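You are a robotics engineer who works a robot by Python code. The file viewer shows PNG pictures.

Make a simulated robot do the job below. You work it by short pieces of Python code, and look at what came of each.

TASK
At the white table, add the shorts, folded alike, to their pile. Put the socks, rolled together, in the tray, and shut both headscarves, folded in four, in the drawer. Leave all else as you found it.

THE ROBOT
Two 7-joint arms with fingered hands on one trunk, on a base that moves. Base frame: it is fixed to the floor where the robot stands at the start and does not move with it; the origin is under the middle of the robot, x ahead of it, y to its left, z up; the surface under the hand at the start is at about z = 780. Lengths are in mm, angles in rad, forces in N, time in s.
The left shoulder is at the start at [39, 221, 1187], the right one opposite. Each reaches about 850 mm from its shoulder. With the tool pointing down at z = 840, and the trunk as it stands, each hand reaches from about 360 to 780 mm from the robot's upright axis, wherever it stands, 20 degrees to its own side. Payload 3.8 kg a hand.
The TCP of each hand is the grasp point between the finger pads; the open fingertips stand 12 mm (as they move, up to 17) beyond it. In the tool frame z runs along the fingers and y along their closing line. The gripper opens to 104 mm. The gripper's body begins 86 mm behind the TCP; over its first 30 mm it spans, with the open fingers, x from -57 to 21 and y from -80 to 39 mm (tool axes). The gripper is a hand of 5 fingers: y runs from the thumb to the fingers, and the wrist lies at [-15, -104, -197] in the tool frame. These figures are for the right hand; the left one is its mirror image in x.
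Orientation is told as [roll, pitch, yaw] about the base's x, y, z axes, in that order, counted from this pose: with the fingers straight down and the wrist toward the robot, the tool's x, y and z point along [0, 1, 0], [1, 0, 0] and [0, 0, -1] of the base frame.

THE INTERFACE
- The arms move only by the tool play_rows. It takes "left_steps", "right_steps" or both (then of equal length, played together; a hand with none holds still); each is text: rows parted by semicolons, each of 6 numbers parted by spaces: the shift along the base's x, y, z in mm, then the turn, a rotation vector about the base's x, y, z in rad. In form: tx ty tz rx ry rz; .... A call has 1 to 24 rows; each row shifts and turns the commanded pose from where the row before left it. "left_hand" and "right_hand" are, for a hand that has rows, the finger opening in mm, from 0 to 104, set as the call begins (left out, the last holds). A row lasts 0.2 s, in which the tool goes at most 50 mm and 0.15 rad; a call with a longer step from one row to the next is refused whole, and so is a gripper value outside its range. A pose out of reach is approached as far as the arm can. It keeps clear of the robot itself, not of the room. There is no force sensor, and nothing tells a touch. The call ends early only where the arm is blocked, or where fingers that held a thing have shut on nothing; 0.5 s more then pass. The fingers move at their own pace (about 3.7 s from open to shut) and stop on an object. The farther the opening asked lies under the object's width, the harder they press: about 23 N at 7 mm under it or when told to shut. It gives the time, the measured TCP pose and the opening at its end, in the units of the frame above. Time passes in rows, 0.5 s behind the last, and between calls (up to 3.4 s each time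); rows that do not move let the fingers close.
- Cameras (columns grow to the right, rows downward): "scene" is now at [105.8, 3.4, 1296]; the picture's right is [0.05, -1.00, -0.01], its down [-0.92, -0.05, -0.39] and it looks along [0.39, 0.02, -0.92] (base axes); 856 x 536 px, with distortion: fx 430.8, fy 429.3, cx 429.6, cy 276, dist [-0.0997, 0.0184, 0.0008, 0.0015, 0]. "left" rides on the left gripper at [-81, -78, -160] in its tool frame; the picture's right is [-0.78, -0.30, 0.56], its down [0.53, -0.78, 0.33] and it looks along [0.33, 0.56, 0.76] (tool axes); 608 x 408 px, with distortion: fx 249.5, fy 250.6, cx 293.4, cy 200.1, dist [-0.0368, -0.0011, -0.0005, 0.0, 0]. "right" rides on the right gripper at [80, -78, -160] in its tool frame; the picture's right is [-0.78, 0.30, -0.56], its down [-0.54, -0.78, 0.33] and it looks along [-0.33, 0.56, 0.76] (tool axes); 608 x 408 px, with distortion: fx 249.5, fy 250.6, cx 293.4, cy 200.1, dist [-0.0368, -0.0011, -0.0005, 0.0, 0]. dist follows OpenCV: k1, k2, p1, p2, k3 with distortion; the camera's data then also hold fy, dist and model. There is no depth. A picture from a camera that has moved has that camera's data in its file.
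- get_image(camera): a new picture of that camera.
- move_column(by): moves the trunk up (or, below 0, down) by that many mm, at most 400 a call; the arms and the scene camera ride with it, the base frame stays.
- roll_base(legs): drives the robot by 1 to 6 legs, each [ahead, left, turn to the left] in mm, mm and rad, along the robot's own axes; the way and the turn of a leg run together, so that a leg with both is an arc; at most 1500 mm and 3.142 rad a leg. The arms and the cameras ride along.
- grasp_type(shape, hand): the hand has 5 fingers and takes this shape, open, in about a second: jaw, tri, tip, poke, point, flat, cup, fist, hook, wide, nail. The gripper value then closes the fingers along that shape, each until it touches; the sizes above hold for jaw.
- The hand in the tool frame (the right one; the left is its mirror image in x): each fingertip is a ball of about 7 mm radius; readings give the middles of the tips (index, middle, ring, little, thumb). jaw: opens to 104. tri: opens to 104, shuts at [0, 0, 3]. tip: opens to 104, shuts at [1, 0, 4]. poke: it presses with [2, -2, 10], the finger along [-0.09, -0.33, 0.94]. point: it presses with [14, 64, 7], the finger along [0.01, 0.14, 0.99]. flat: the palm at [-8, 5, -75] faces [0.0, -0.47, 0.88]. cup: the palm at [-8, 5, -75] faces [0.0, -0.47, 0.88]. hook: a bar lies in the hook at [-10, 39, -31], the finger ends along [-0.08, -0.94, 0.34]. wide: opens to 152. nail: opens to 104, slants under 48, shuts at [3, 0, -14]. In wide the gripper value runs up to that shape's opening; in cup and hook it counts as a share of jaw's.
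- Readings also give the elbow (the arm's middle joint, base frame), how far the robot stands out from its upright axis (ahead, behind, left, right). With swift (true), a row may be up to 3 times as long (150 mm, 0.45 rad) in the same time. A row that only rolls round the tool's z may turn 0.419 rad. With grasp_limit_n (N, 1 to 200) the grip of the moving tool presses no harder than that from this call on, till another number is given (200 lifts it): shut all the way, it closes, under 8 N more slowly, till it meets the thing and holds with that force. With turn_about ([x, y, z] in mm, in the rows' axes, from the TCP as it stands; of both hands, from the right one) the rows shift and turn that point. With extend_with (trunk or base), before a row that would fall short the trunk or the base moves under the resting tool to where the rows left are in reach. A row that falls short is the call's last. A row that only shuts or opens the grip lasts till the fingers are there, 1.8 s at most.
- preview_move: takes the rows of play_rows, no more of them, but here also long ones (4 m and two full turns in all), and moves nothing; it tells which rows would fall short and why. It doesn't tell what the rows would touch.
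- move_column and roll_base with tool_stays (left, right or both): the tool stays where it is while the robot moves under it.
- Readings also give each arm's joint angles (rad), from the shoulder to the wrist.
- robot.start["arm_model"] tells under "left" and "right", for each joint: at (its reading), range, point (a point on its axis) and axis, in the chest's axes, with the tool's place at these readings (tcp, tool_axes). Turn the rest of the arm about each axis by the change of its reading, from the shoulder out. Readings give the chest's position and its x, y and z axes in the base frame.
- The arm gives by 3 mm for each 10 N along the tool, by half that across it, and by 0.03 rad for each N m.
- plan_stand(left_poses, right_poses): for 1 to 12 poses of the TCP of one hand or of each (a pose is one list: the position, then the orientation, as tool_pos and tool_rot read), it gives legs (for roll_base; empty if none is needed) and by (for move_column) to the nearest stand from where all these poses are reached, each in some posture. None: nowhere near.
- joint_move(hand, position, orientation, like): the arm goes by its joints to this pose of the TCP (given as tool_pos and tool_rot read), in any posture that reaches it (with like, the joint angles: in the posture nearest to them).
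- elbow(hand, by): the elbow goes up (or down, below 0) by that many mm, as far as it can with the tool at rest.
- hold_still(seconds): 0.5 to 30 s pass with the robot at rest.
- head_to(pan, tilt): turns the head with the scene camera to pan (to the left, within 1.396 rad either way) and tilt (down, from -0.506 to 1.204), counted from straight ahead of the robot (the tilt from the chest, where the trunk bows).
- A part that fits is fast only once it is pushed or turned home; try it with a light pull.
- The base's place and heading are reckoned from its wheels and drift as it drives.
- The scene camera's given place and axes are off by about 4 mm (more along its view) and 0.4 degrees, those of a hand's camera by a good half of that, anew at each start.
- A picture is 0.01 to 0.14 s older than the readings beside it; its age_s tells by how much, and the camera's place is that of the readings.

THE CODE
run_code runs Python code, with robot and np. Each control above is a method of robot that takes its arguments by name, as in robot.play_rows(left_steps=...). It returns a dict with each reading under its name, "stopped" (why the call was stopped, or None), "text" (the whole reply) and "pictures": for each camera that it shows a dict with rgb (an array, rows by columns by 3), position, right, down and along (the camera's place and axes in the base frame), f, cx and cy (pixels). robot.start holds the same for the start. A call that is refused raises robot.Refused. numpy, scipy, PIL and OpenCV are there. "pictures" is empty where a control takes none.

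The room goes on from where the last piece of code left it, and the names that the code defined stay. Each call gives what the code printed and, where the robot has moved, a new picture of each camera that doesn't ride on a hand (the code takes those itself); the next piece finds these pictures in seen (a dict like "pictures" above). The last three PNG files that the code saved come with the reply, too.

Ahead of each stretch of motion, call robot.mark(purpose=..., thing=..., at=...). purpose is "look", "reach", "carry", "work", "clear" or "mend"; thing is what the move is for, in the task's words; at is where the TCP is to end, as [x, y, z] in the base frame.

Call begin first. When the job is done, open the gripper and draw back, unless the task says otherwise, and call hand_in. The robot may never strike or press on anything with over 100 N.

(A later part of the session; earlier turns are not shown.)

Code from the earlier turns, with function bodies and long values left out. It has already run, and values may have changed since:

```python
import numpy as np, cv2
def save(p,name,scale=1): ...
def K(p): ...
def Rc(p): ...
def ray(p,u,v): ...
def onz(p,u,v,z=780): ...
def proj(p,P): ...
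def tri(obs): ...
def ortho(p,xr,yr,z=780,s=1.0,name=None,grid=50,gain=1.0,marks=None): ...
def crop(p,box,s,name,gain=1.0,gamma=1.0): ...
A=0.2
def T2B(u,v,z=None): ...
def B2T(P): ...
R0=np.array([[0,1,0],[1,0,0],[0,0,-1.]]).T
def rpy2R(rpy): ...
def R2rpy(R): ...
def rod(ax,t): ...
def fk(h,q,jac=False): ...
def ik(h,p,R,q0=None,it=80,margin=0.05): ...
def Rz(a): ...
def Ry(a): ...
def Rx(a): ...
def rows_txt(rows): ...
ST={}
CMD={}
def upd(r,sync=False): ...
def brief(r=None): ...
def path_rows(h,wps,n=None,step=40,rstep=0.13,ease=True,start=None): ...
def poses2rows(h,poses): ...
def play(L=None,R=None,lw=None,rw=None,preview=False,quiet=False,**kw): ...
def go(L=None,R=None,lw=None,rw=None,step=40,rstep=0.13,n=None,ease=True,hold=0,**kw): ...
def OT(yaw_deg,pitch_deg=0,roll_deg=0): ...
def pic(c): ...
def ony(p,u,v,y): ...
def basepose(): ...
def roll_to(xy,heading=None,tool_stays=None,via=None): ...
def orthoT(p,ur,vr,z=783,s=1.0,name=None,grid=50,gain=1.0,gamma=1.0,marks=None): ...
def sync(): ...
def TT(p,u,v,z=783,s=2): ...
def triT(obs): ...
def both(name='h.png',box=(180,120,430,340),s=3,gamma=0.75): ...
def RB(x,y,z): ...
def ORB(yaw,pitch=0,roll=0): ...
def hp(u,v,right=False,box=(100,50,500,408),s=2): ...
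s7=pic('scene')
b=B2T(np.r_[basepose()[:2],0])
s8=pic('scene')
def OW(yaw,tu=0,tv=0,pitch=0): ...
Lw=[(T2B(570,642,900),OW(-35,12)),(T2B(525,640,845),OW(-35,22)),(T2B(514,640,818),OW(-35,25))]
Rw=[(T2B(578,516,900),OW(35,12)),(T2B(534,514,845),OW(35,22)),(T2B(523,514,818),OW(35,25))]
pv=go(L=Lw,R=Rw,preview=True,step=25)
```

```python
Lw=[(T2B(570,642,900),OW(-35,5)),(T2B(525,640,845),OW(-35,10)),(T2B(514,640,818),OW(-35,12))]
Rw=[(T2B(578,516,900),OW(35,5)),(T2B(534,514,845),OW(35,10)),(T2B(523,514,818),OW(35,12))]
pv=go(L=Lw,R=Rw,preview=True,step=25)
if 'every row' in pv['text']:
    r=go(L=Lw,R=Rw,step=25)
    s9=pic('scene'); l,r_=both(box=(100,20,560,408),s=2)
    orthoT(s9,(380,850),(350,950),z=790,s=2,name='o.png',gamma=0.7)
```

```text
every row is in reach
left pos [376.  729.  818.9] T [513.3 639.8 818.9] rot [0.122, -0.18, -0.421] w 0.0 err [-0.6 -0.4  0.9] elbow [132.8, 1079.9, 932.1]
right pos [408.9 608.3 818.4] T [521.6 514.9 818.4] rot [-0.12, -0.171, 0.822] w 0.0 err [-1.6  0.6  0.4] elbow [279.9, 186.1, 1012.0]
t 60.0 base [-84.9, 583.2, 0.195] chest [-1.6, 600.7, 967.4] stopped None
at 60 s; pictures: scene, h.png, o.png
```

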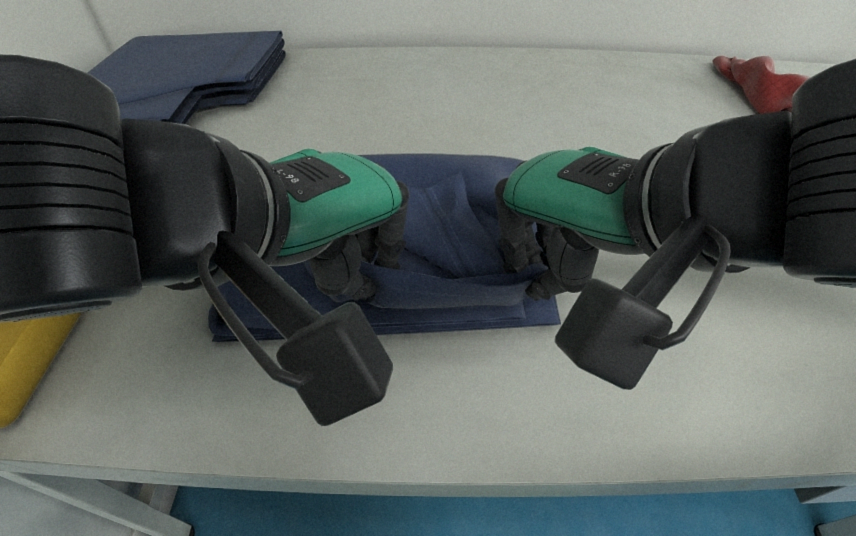

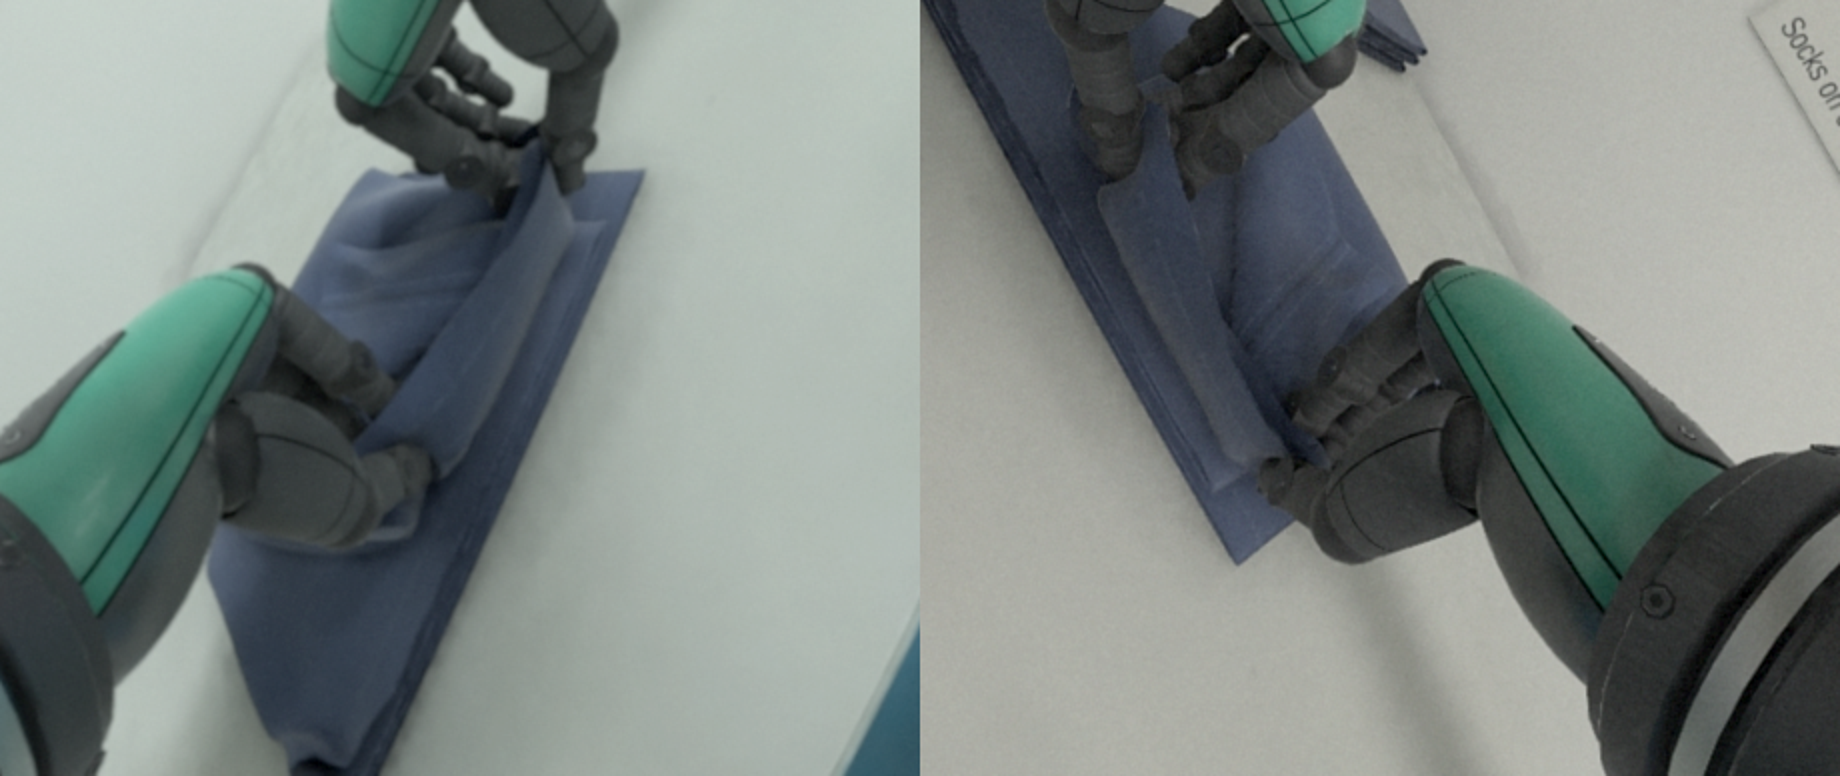

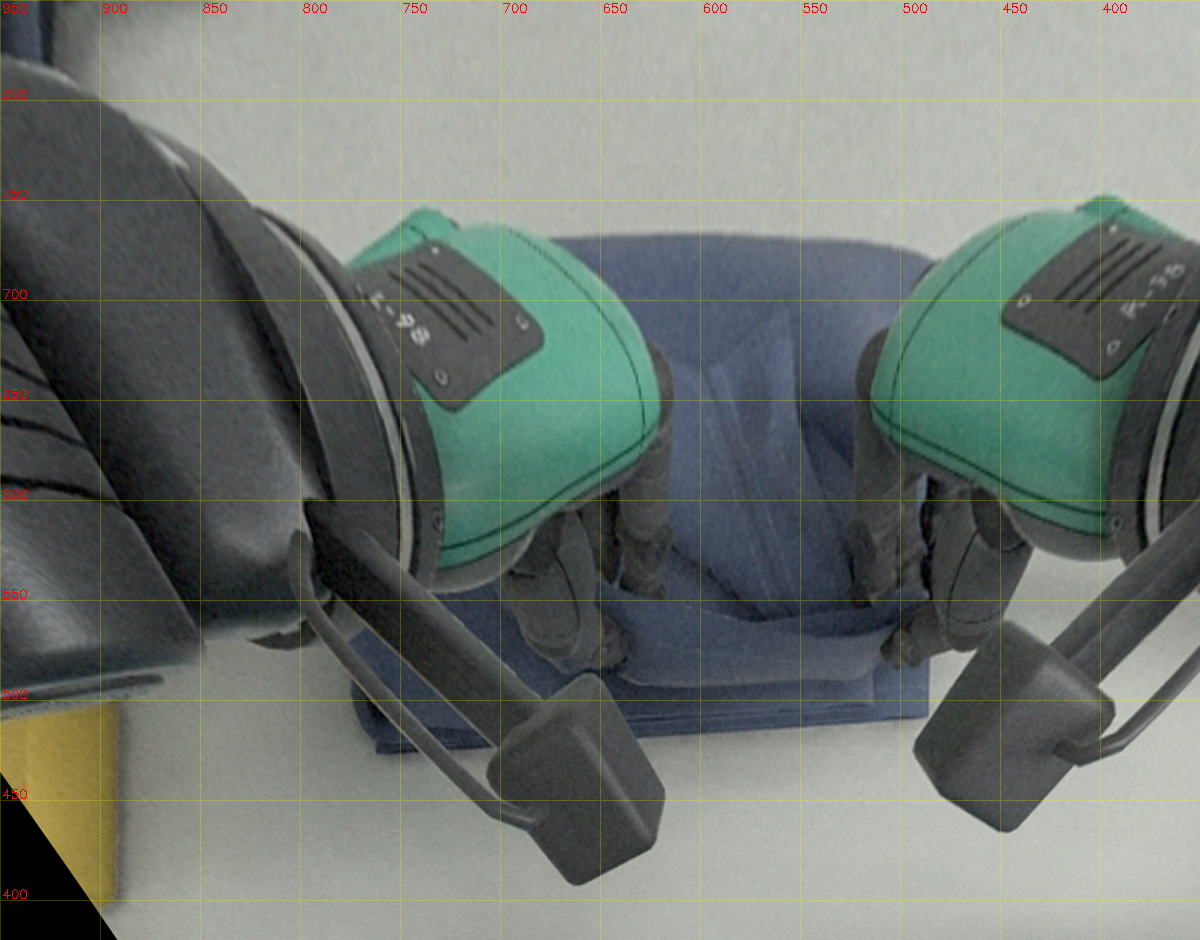

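```python
robot.mark(purpose='clear',thing='shorts',at=list(T2B(490,580,880)))
Lw=[(T2B(474,642,816),OW(-35,0)),(T2B(470,650,845),OW(-35,0)),(T2B(520,720,900),OW(-45,0))]
Rw=[(T2B(482,512,816),OW(35,0)),(T2B(478,504,845),OW(35,0)),(T2B(520,440,900),OW(45,0))]
pv=go(L=Lw,R=Rw,preview=True,step=20)
if 'every row' in pv['text']:
    r=go(L=[(CMD['left'][0],None)],R=[(CMD['right'][0],None)],lw=26,rw=26,n=1,quiet=True)
    r=go(L=Lw,R=Rw,step=20)
    s9=pic('scene'); l9,r9=both(box=(0,0,608,408),s=1)
    orthoT(s9,(380,850),(350,950),z=790,s=2,name='o.png',gamma=0.7)
```

```text
every row is in reach
left pos [365.4 809.1 900.6] T [518.9 720.4 900.6] rot [0.0, -0.003, -0.587] w 26.2 err [-1.2  0.1  0.6] elbow [86.0, 1102.0, 958.1]
right pos [421.4 534.4 901. ] T [519.2 440.  901. ] rot [0.005, -0.002, 0.988] w 24.1 err [-0.8 -0.1  1. ] elbow [238.9, 152.9, 1010.1]
t 63.7 base [-84.9, 583.2, 0.195] chest [-1.4, 600.6, 967.0] stopped None
at 64 s; pictures: scene, h.png, o.png
```

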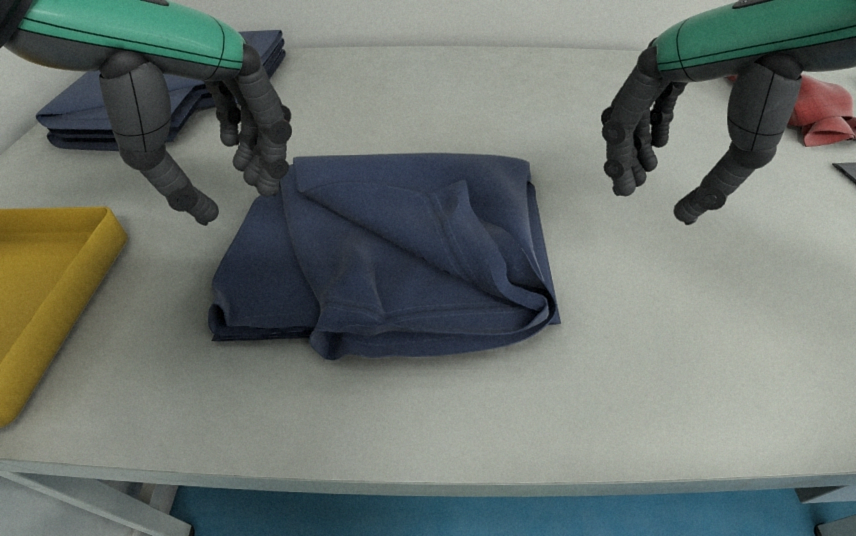

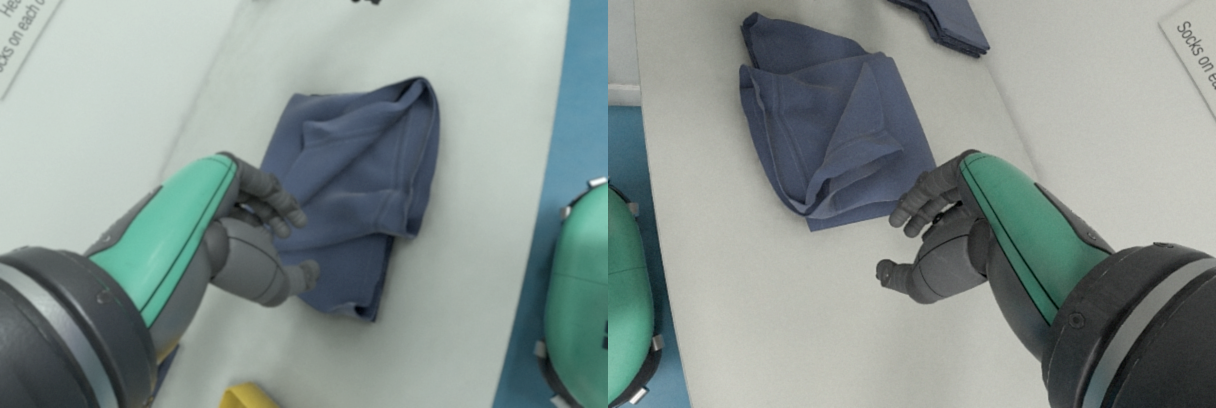

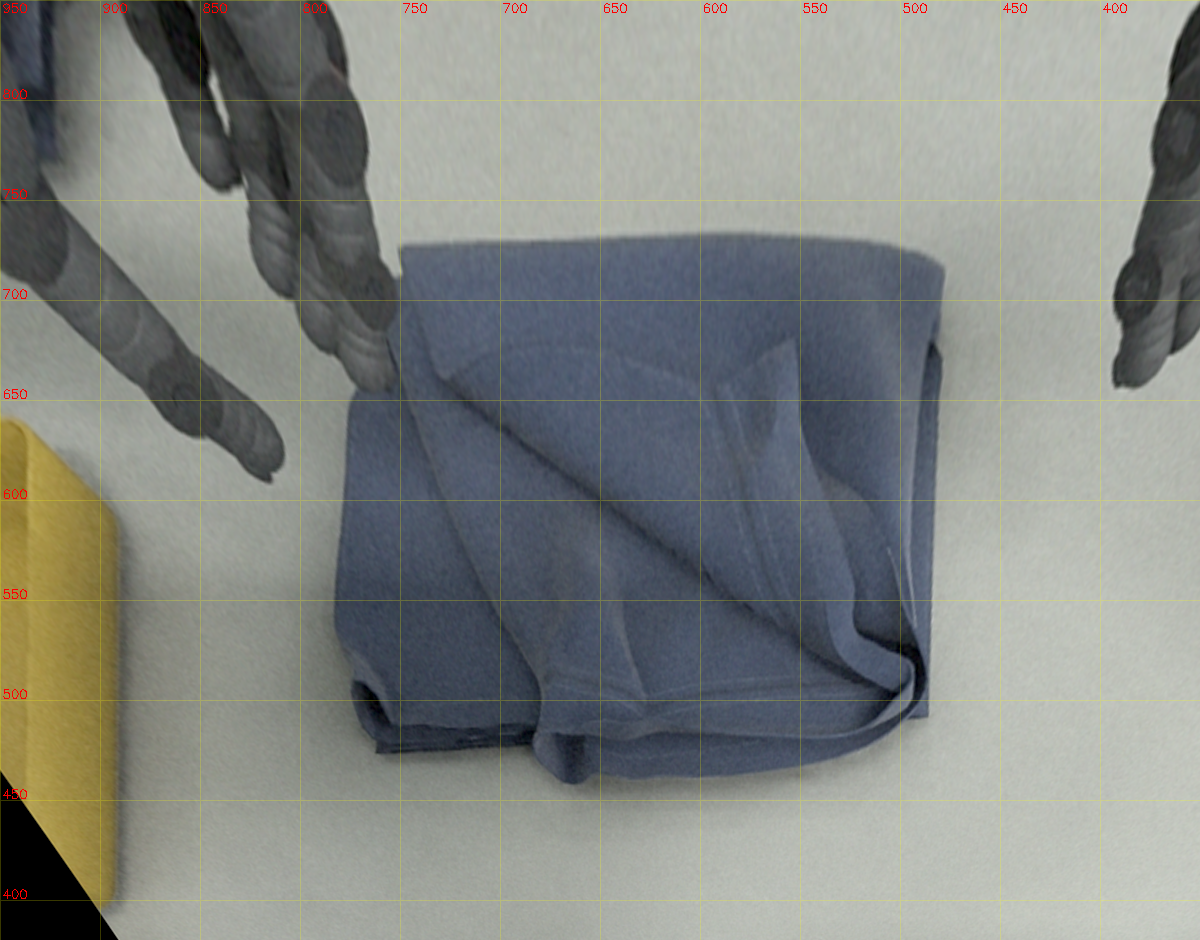

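```python
crop(s9,(270,140,580,370),5,'c1.png',gain=1.5,gamma=0.7)
crop(l9,(250,60,450,260),5,'c2.png',gain=1.5,gamma=0.7)
crop(r9,(120,40,340,240),5,'c3.png',gain=1.5,gamma=0.7)
```

```text
at 64 s; pictures: c1.png, c2.png, c3.png
```

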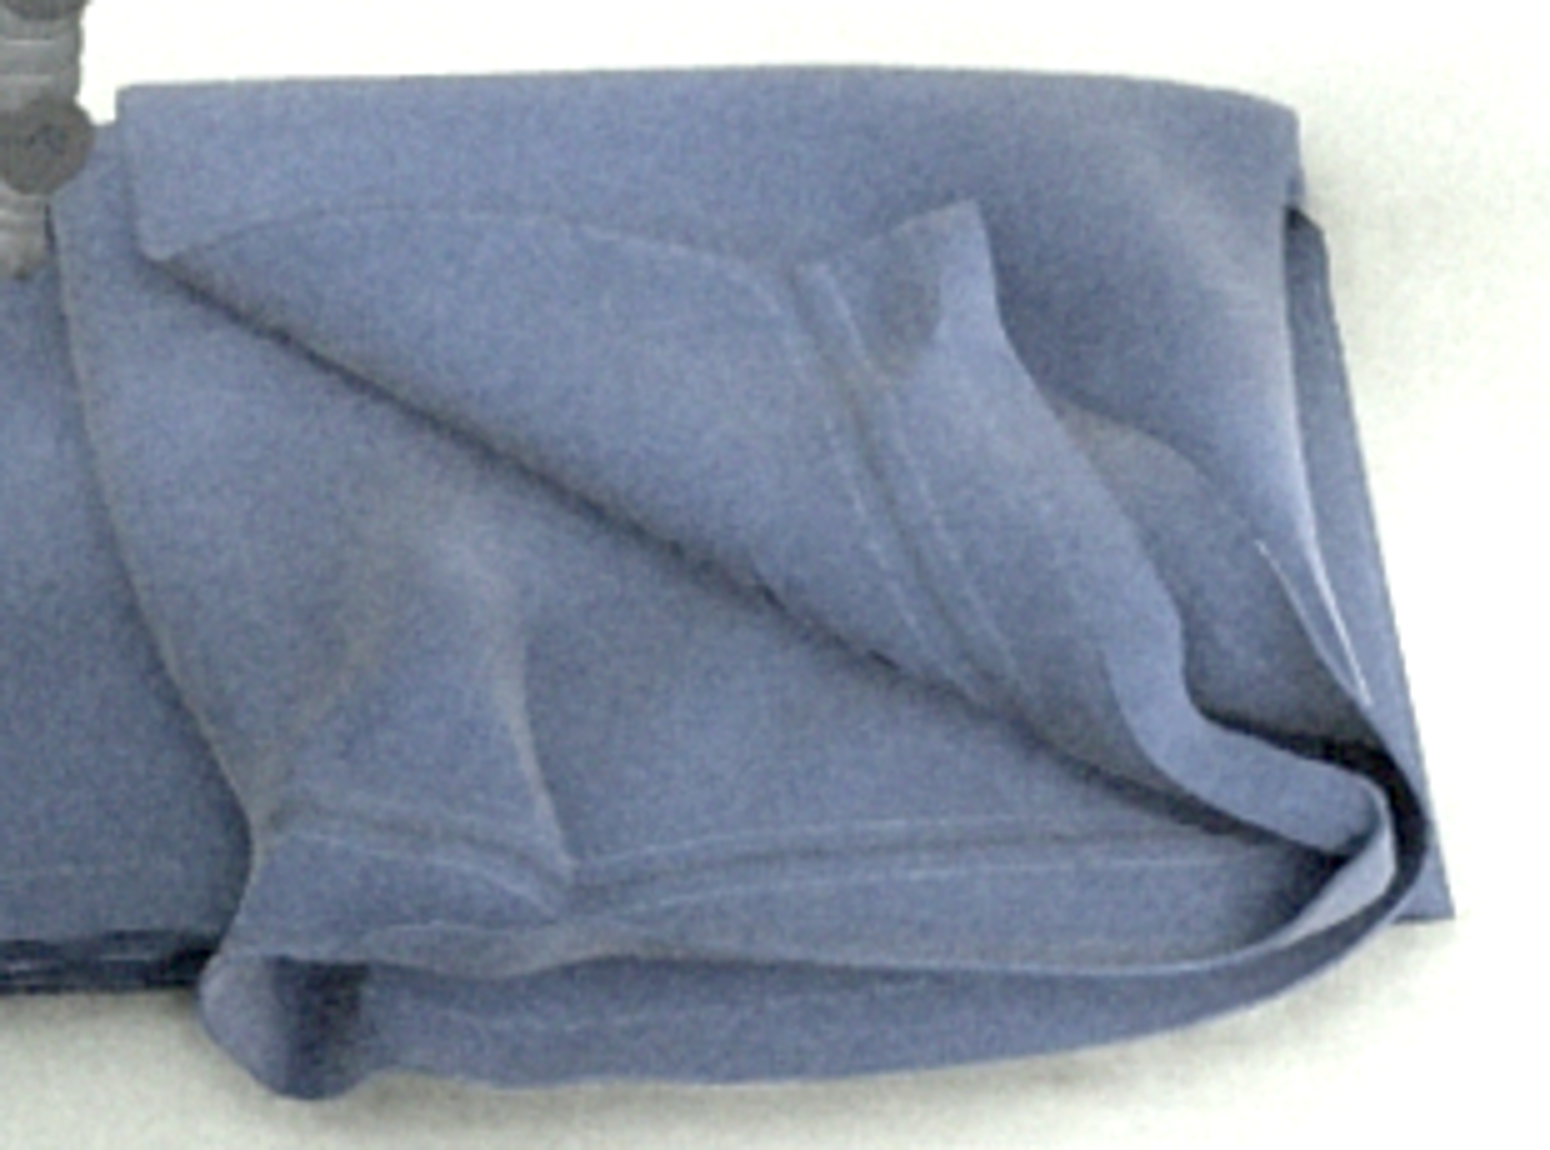

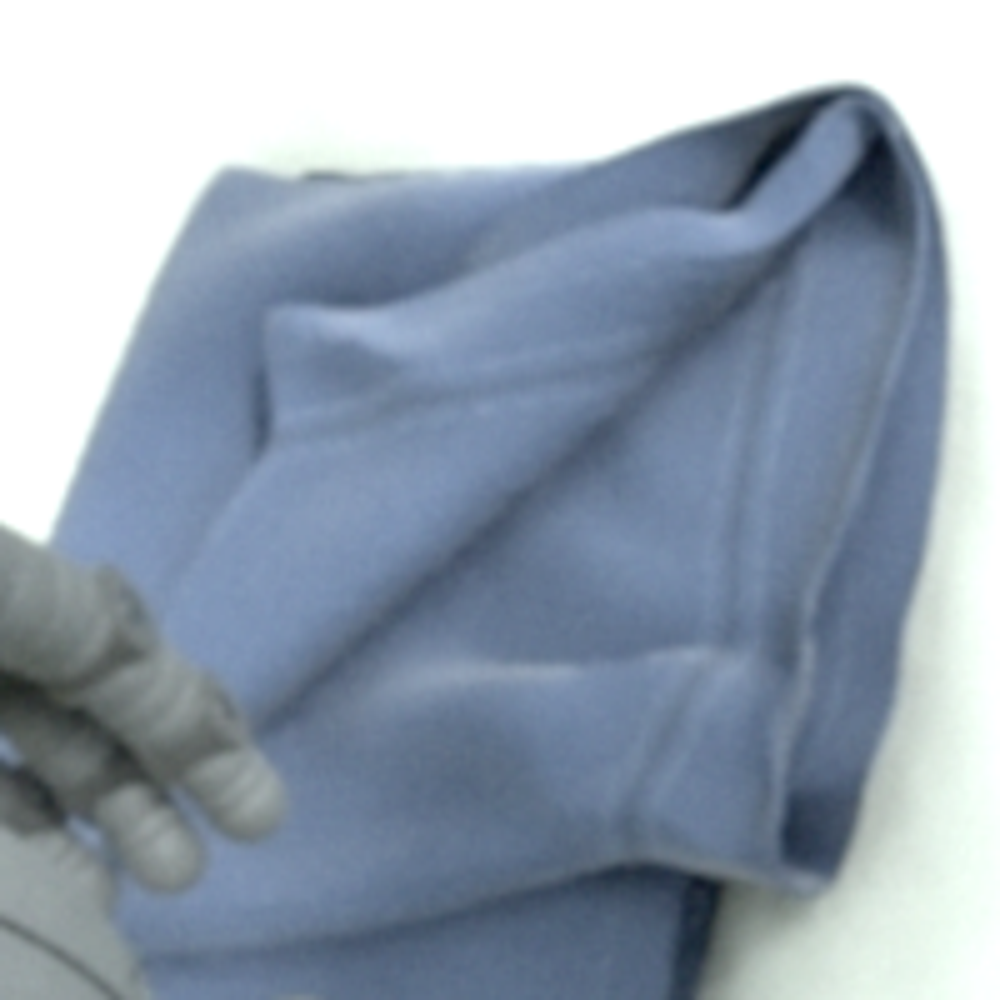

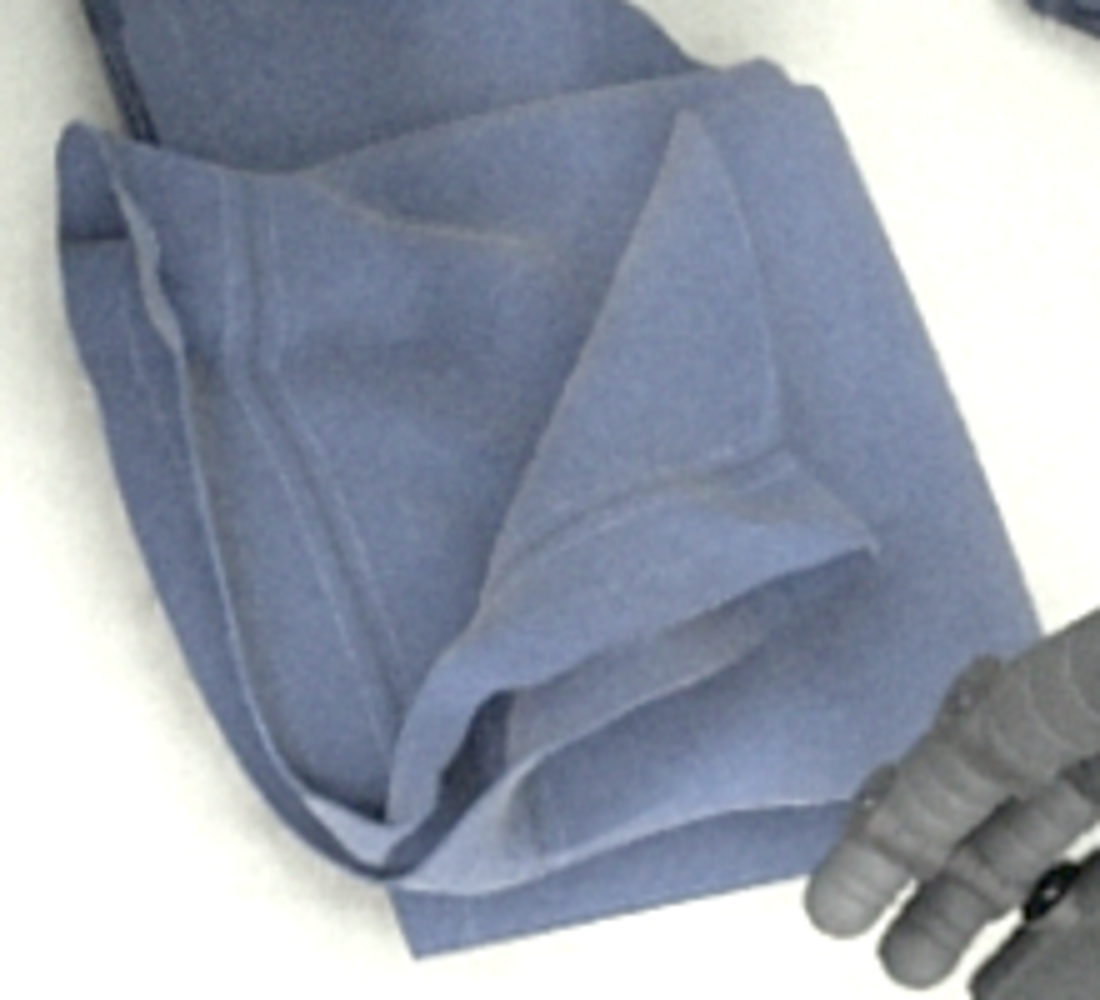

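```python
S=lambda u,v:(s9,270+u/5,140+v/5); Lc=lambda u,v:(l9,250+u/5,60+v/5); Rr=lambda u,v:(r9,120+u/5,40+v/5)
print('corner',triT([S(975,202),Lc(268,312),Rr(878,548)]))
print('band side',triT([S(797,268),Lc(275,435),Rr(785,450)]))
print('flap root',triT([S(145,258),Rr(688,112)]))
print('crease L',triT([S(120,88),Rr(820,88)]))
print('crease R',triT([S(1296,108),Lc(225,168)]))
print('waist centre',triT([S(1425,830),Lc(860,85),Rr(385,880)]))
print('other corner',triT([S(205,990),Lc(800,890),Rr(85,125)]))
print('hem inner',triT([S(1452,915),Rr(416,958)]))
print('wrinkle',triT([S(572,875),Lc(715,655),Rr(245,380)]))
```

```text
corner (array([633.4, 558.2, 825.1]), array([1.5, 0.9, 2.1]))
band side (array([620.1, 592.3, 819.1]), array([1.6, 0.9, 1.7]))
flap root (array([644.9, 724.1, 804. ]), array([1.7, 1.7]))
crease L (array([701.9, 741.3, 808.3]), array([2.6, 2.6]))
crease R (array([704.8, 480.5, 796.4]), array([1.2, 1.2]))
waist centre (array([489.6, 498.3, 816.5]), array([1.5, 4.4, 3.7]))
other corner (array([465.4, 676.9, 812.5]), array([2.8, 1.5, 3.9]))
hem inner (array([495.2, 485.9, 787.7]), array([1.7, 1.7]))
wrinkle (array([495.8, 627.5, 794.8]), array([1.5, 2. , 2.1]))
at 64 s; pictures: none, as the robot has not moved
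```

```python
robot.mark(purpose='mend',thing='shorts',at=list(T2B(620,573,820)))
Lw=[(T2B(600,595,875),OW(-35)),(T2B(620,573,850),OW(-35)),(T2B(620,573,819),None)]
Rw=[(T2B(560,400,900),OW(30))]
pv=go(L=Lw,R=Rw,preview=True,step=25)
if 'every row' in pv['text']:
    r=go(L=Lw,R=Rw,lw=52,step=25)
    s10=pic('scene'); l10=pic('left'); r10=pic('right')
    crop(l10,(180,120,430,340),4,'c1.png',gain=1.3,gamma=0.7)
    crop(s10,(330,100,580,340),4,'c2.png',gain=1.4,gamma=0.7)
```

```text
every row is in reach
left pos [492.6 685.2 819.2] T [618.9 573.7 819.2] rot [0.0, 0.0, -0.408] w 51.1 err [-1.2  0.4  0.2] elbow [220.9, 1005.1, 942.2]
right pos [468.3 502.6 900.3] T [558.8 399.5 900.3] rot [0.003, 0.0, 0.721] w 24.1 err [-1.1 -0.7  0.3] elbow [237.1, 150.9, 1006.8]
t 66.3 base [-84.9, 583.2, 0.195] chest [-1.6, 600.6, 967.4] stopped None
at 66 s; pictures: scene, c1.png, c2.png
```

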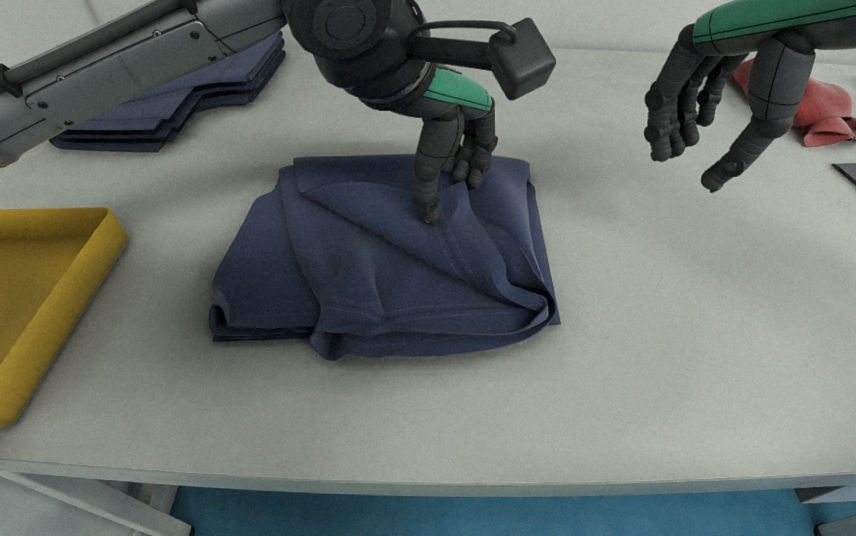

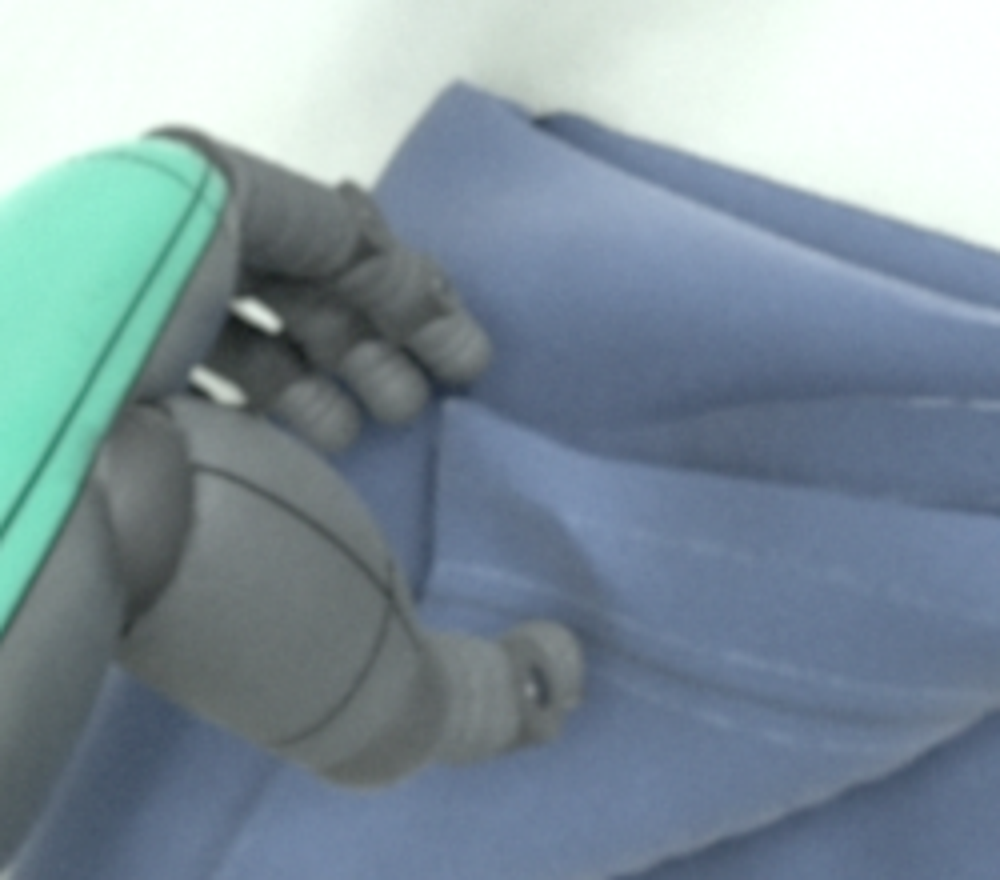

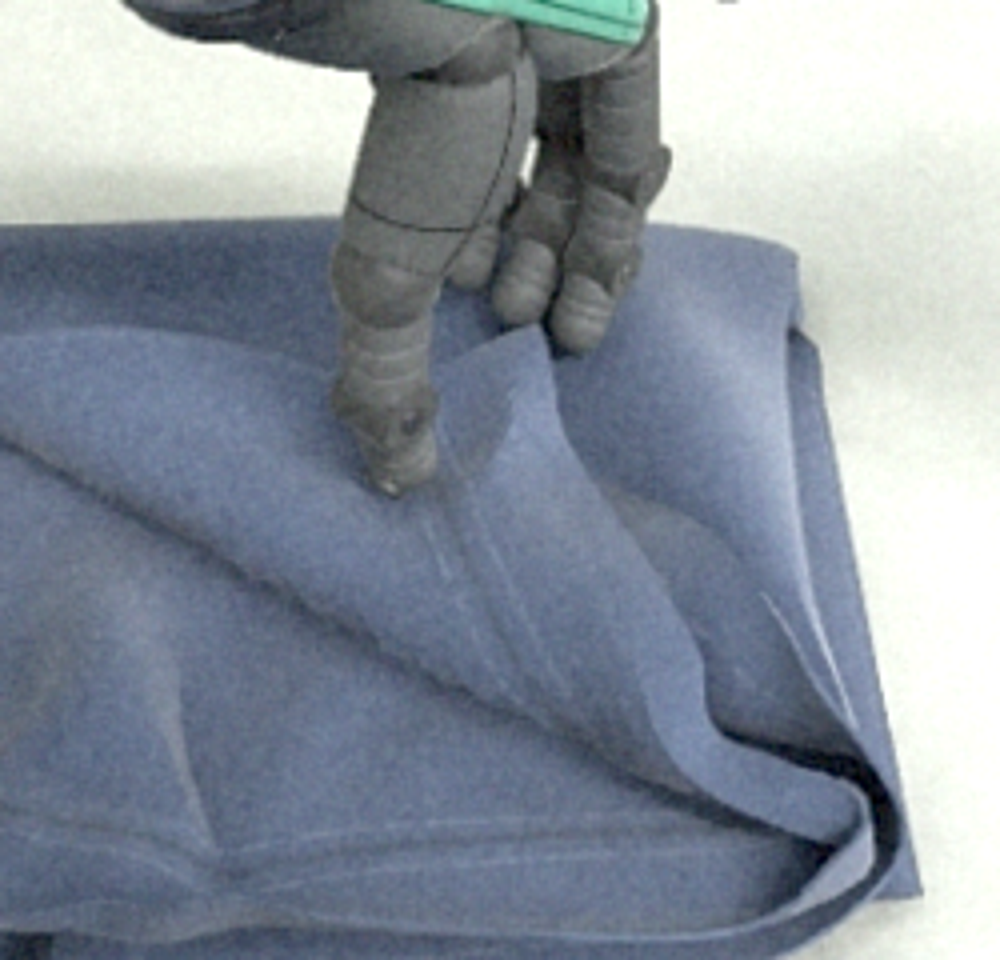

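```python
r=go(L=[(T2B(620,573,814),None)],lw=0,n=1,hold=9)
print(ST['left_fingertips'])
r=go(L=[(T2B(612,580,838),None),(T2B(580,598,865),None)],step=20)
s10=pic('scene'); l10=pic('left'); r10=pic('right')
crop(l10,(180,120,480,380),3.5,'c1.png',gain=1.3,gamma=0.7)
crop(s10,(250,100,580,380),3.5,'c2.png',gain=1.4,gamma=0.7)
crop(r10,(60,0,400,260),3.5,'c3.png',gain=1.4,gamma=0.7)
```

```text
left pos [493.  685.1 814.4] T [619.3 573.5 814.4] rot [0.002, 0.0, -0.408] w 0.0 err [-0.8  0.3  0.4] elbow [220.9, 1005.0, 939.1]
right pos [468.3 502.7 900.3] T [558.8 399.6 900.3] rot [0.003, 0.0, 0.721] w 24.1 err [-1.1 -0.6  0.3] elbow [237.1, 150.9, 1006.8]
t 68.7 base [-84.9, 583.2, 0.195] chest [-1.5, 600.6, 967.4] stopped None
[[-4.5, 3.6, 3.7], [10.9, 3.0, 3.5], [26.7, 0.3, 1.1], [43.5, 2.5, -11.6], [0.7, -9.5, 3.9]]
left pos [448.6 701.6 865.5] T [579.  598.5 865.5] rot [0.0, 0.0, -0.408] w 0.0 err [-1.   0.3  0.5] elbow [201.8, 1027.1, 957.1]
right pos [468.4 502.7 900.3] T [558.9 399.6 900.3] rot [0.003, 0.0, 0.721] w 24.1 err [-1.  -0.6  0.3] elbow [237.1, 150.9, 1006.8]
t 70.6 base [-84.9, 583.2, 0.195] chest [-1.4, 600.6, 967.3] stopped None
at 71 s; pictures: scene, c1.png, c2.png, c3.png
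```

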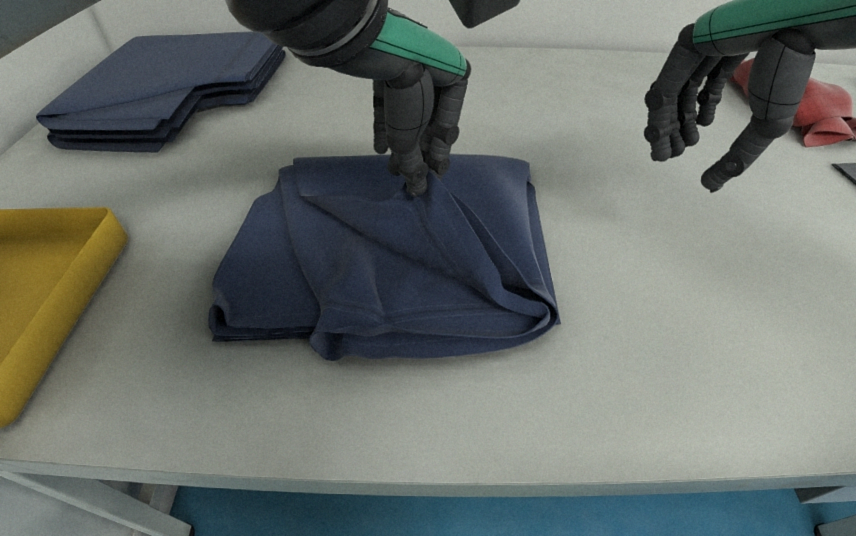

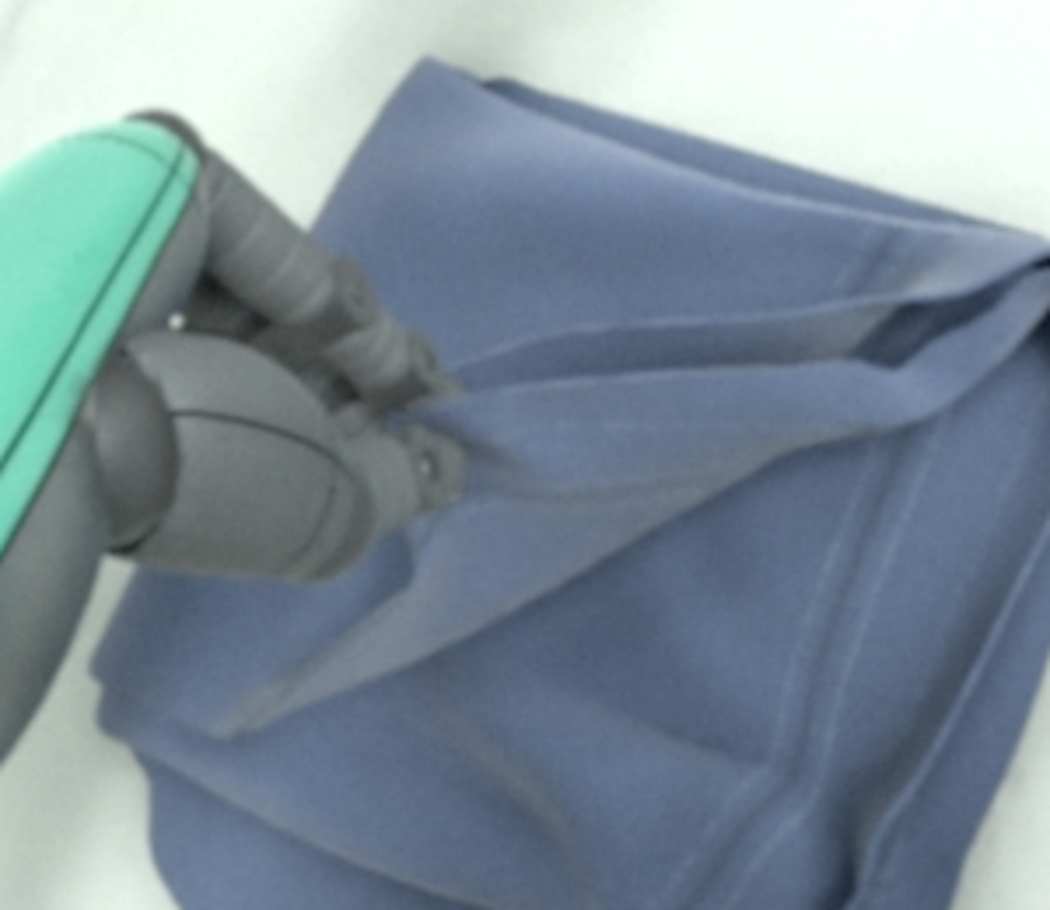

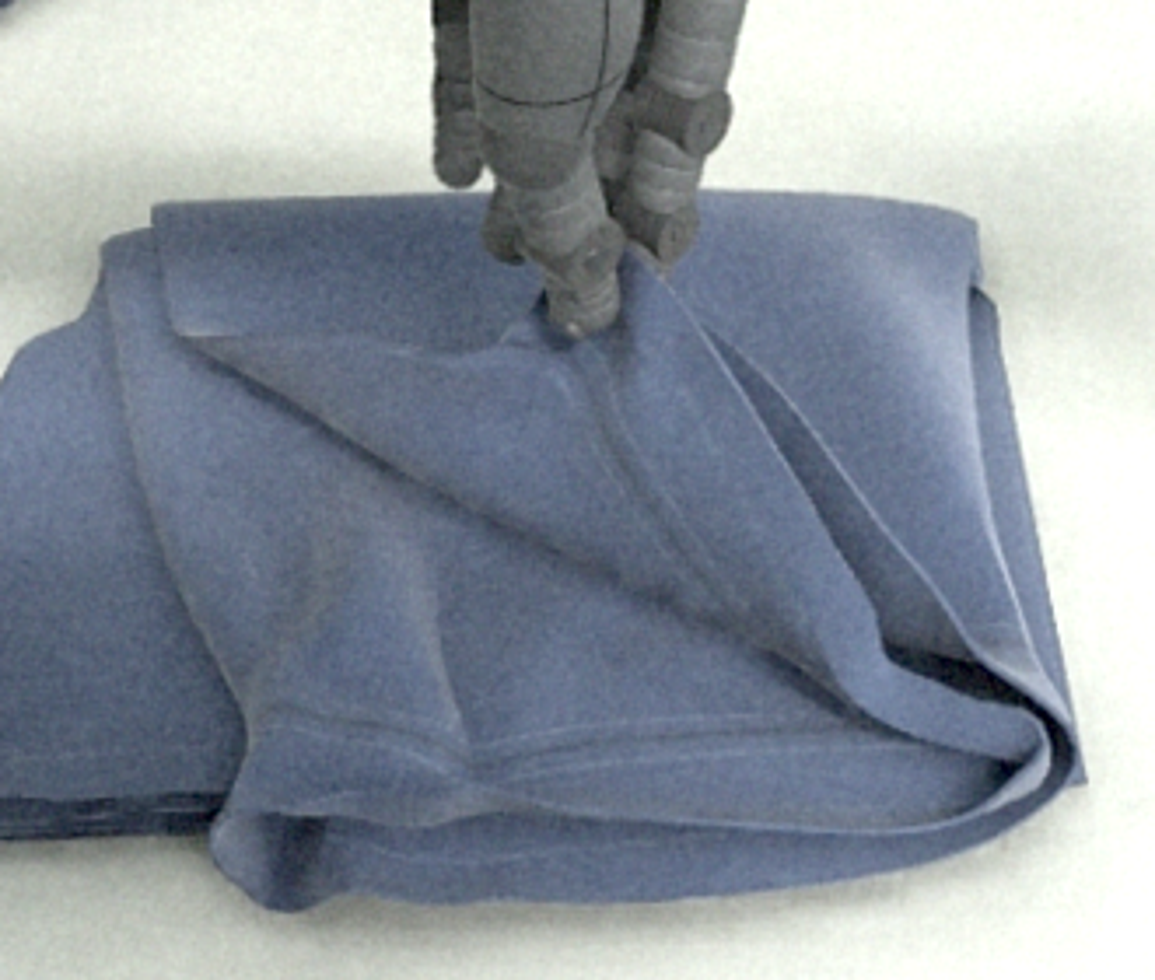

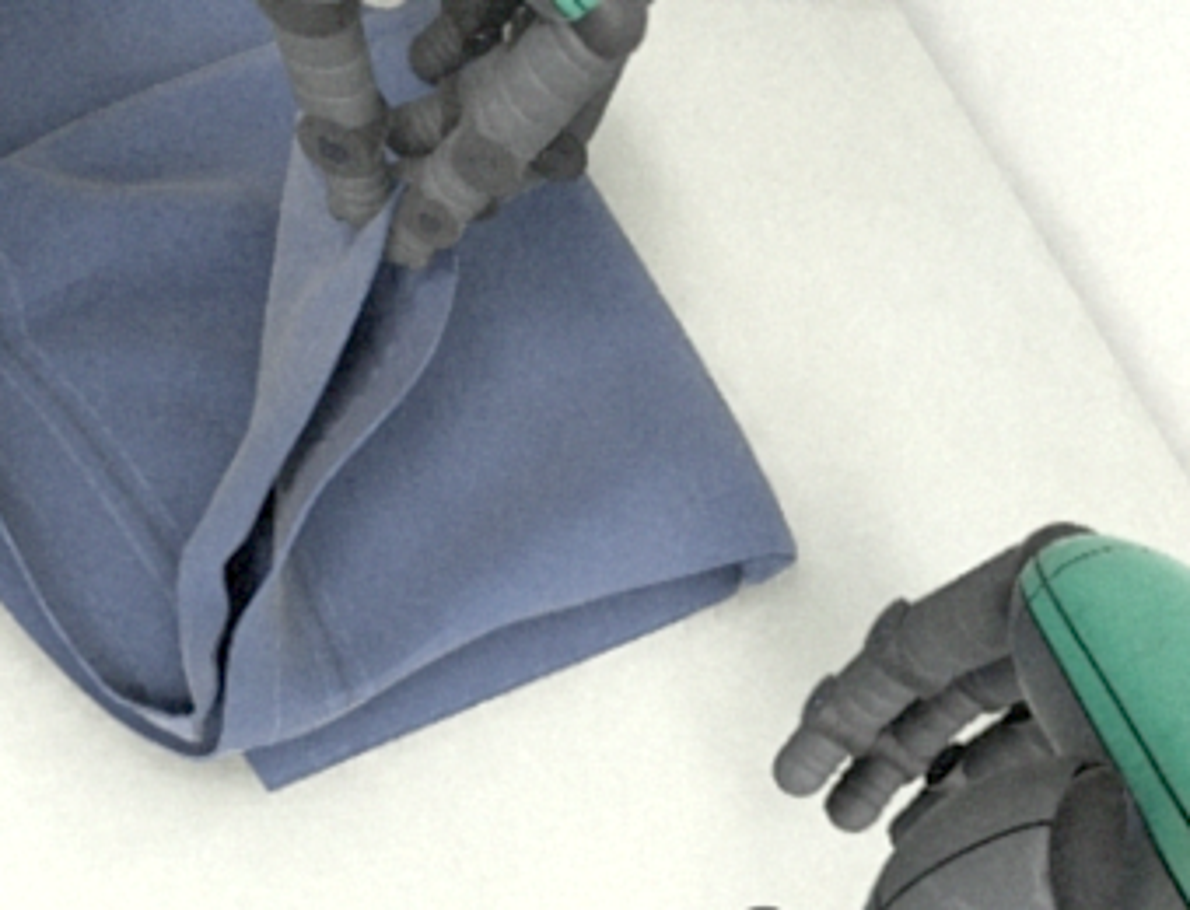

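```python
Lw=[(T2B(535,630,865),None),(T2B(502,655,840),OW(-35,5)),(T2B(494,660,824),OW(-35,5))]
pv=go(L=Lw,preview=True,step=20)
if 'every row' in pv['text']:
    r=go(L=Lw,step=20)
s10=pic('scene'); l10=pic('left'); r10=pic('right')
crop(l10,(180,60,480,380),3,'c1.png',gain=1.3,gamma=0.7)
crop(r10,(40,0,380,260),3.5,'c3.png',gain=1.4,gamma=0.7)
```

```text
every row is in reach
left pos [351.7 745.  824.6] T [492.7 660.3 824.6] rot [0.047, -0.072, -0.41] w 0.0 err [-1.3  0.   0.6] elbow [114.0, 1089.8, 940.0]
right pos [468.4 502.6 900.3] T [558.9 399.5 900.3] rot [0.003, 0.0, 0.721] w 24.1 err [-1.  -0.7  0.3] elbow [237.1, 150.0, 1008.0]
t 72.8 base [-84.9, 583.1, 0.195] chest [-1.7, 600.5, 967.9] stopped None
at 73 s; pictures: scene, c1.png, c3.png
```

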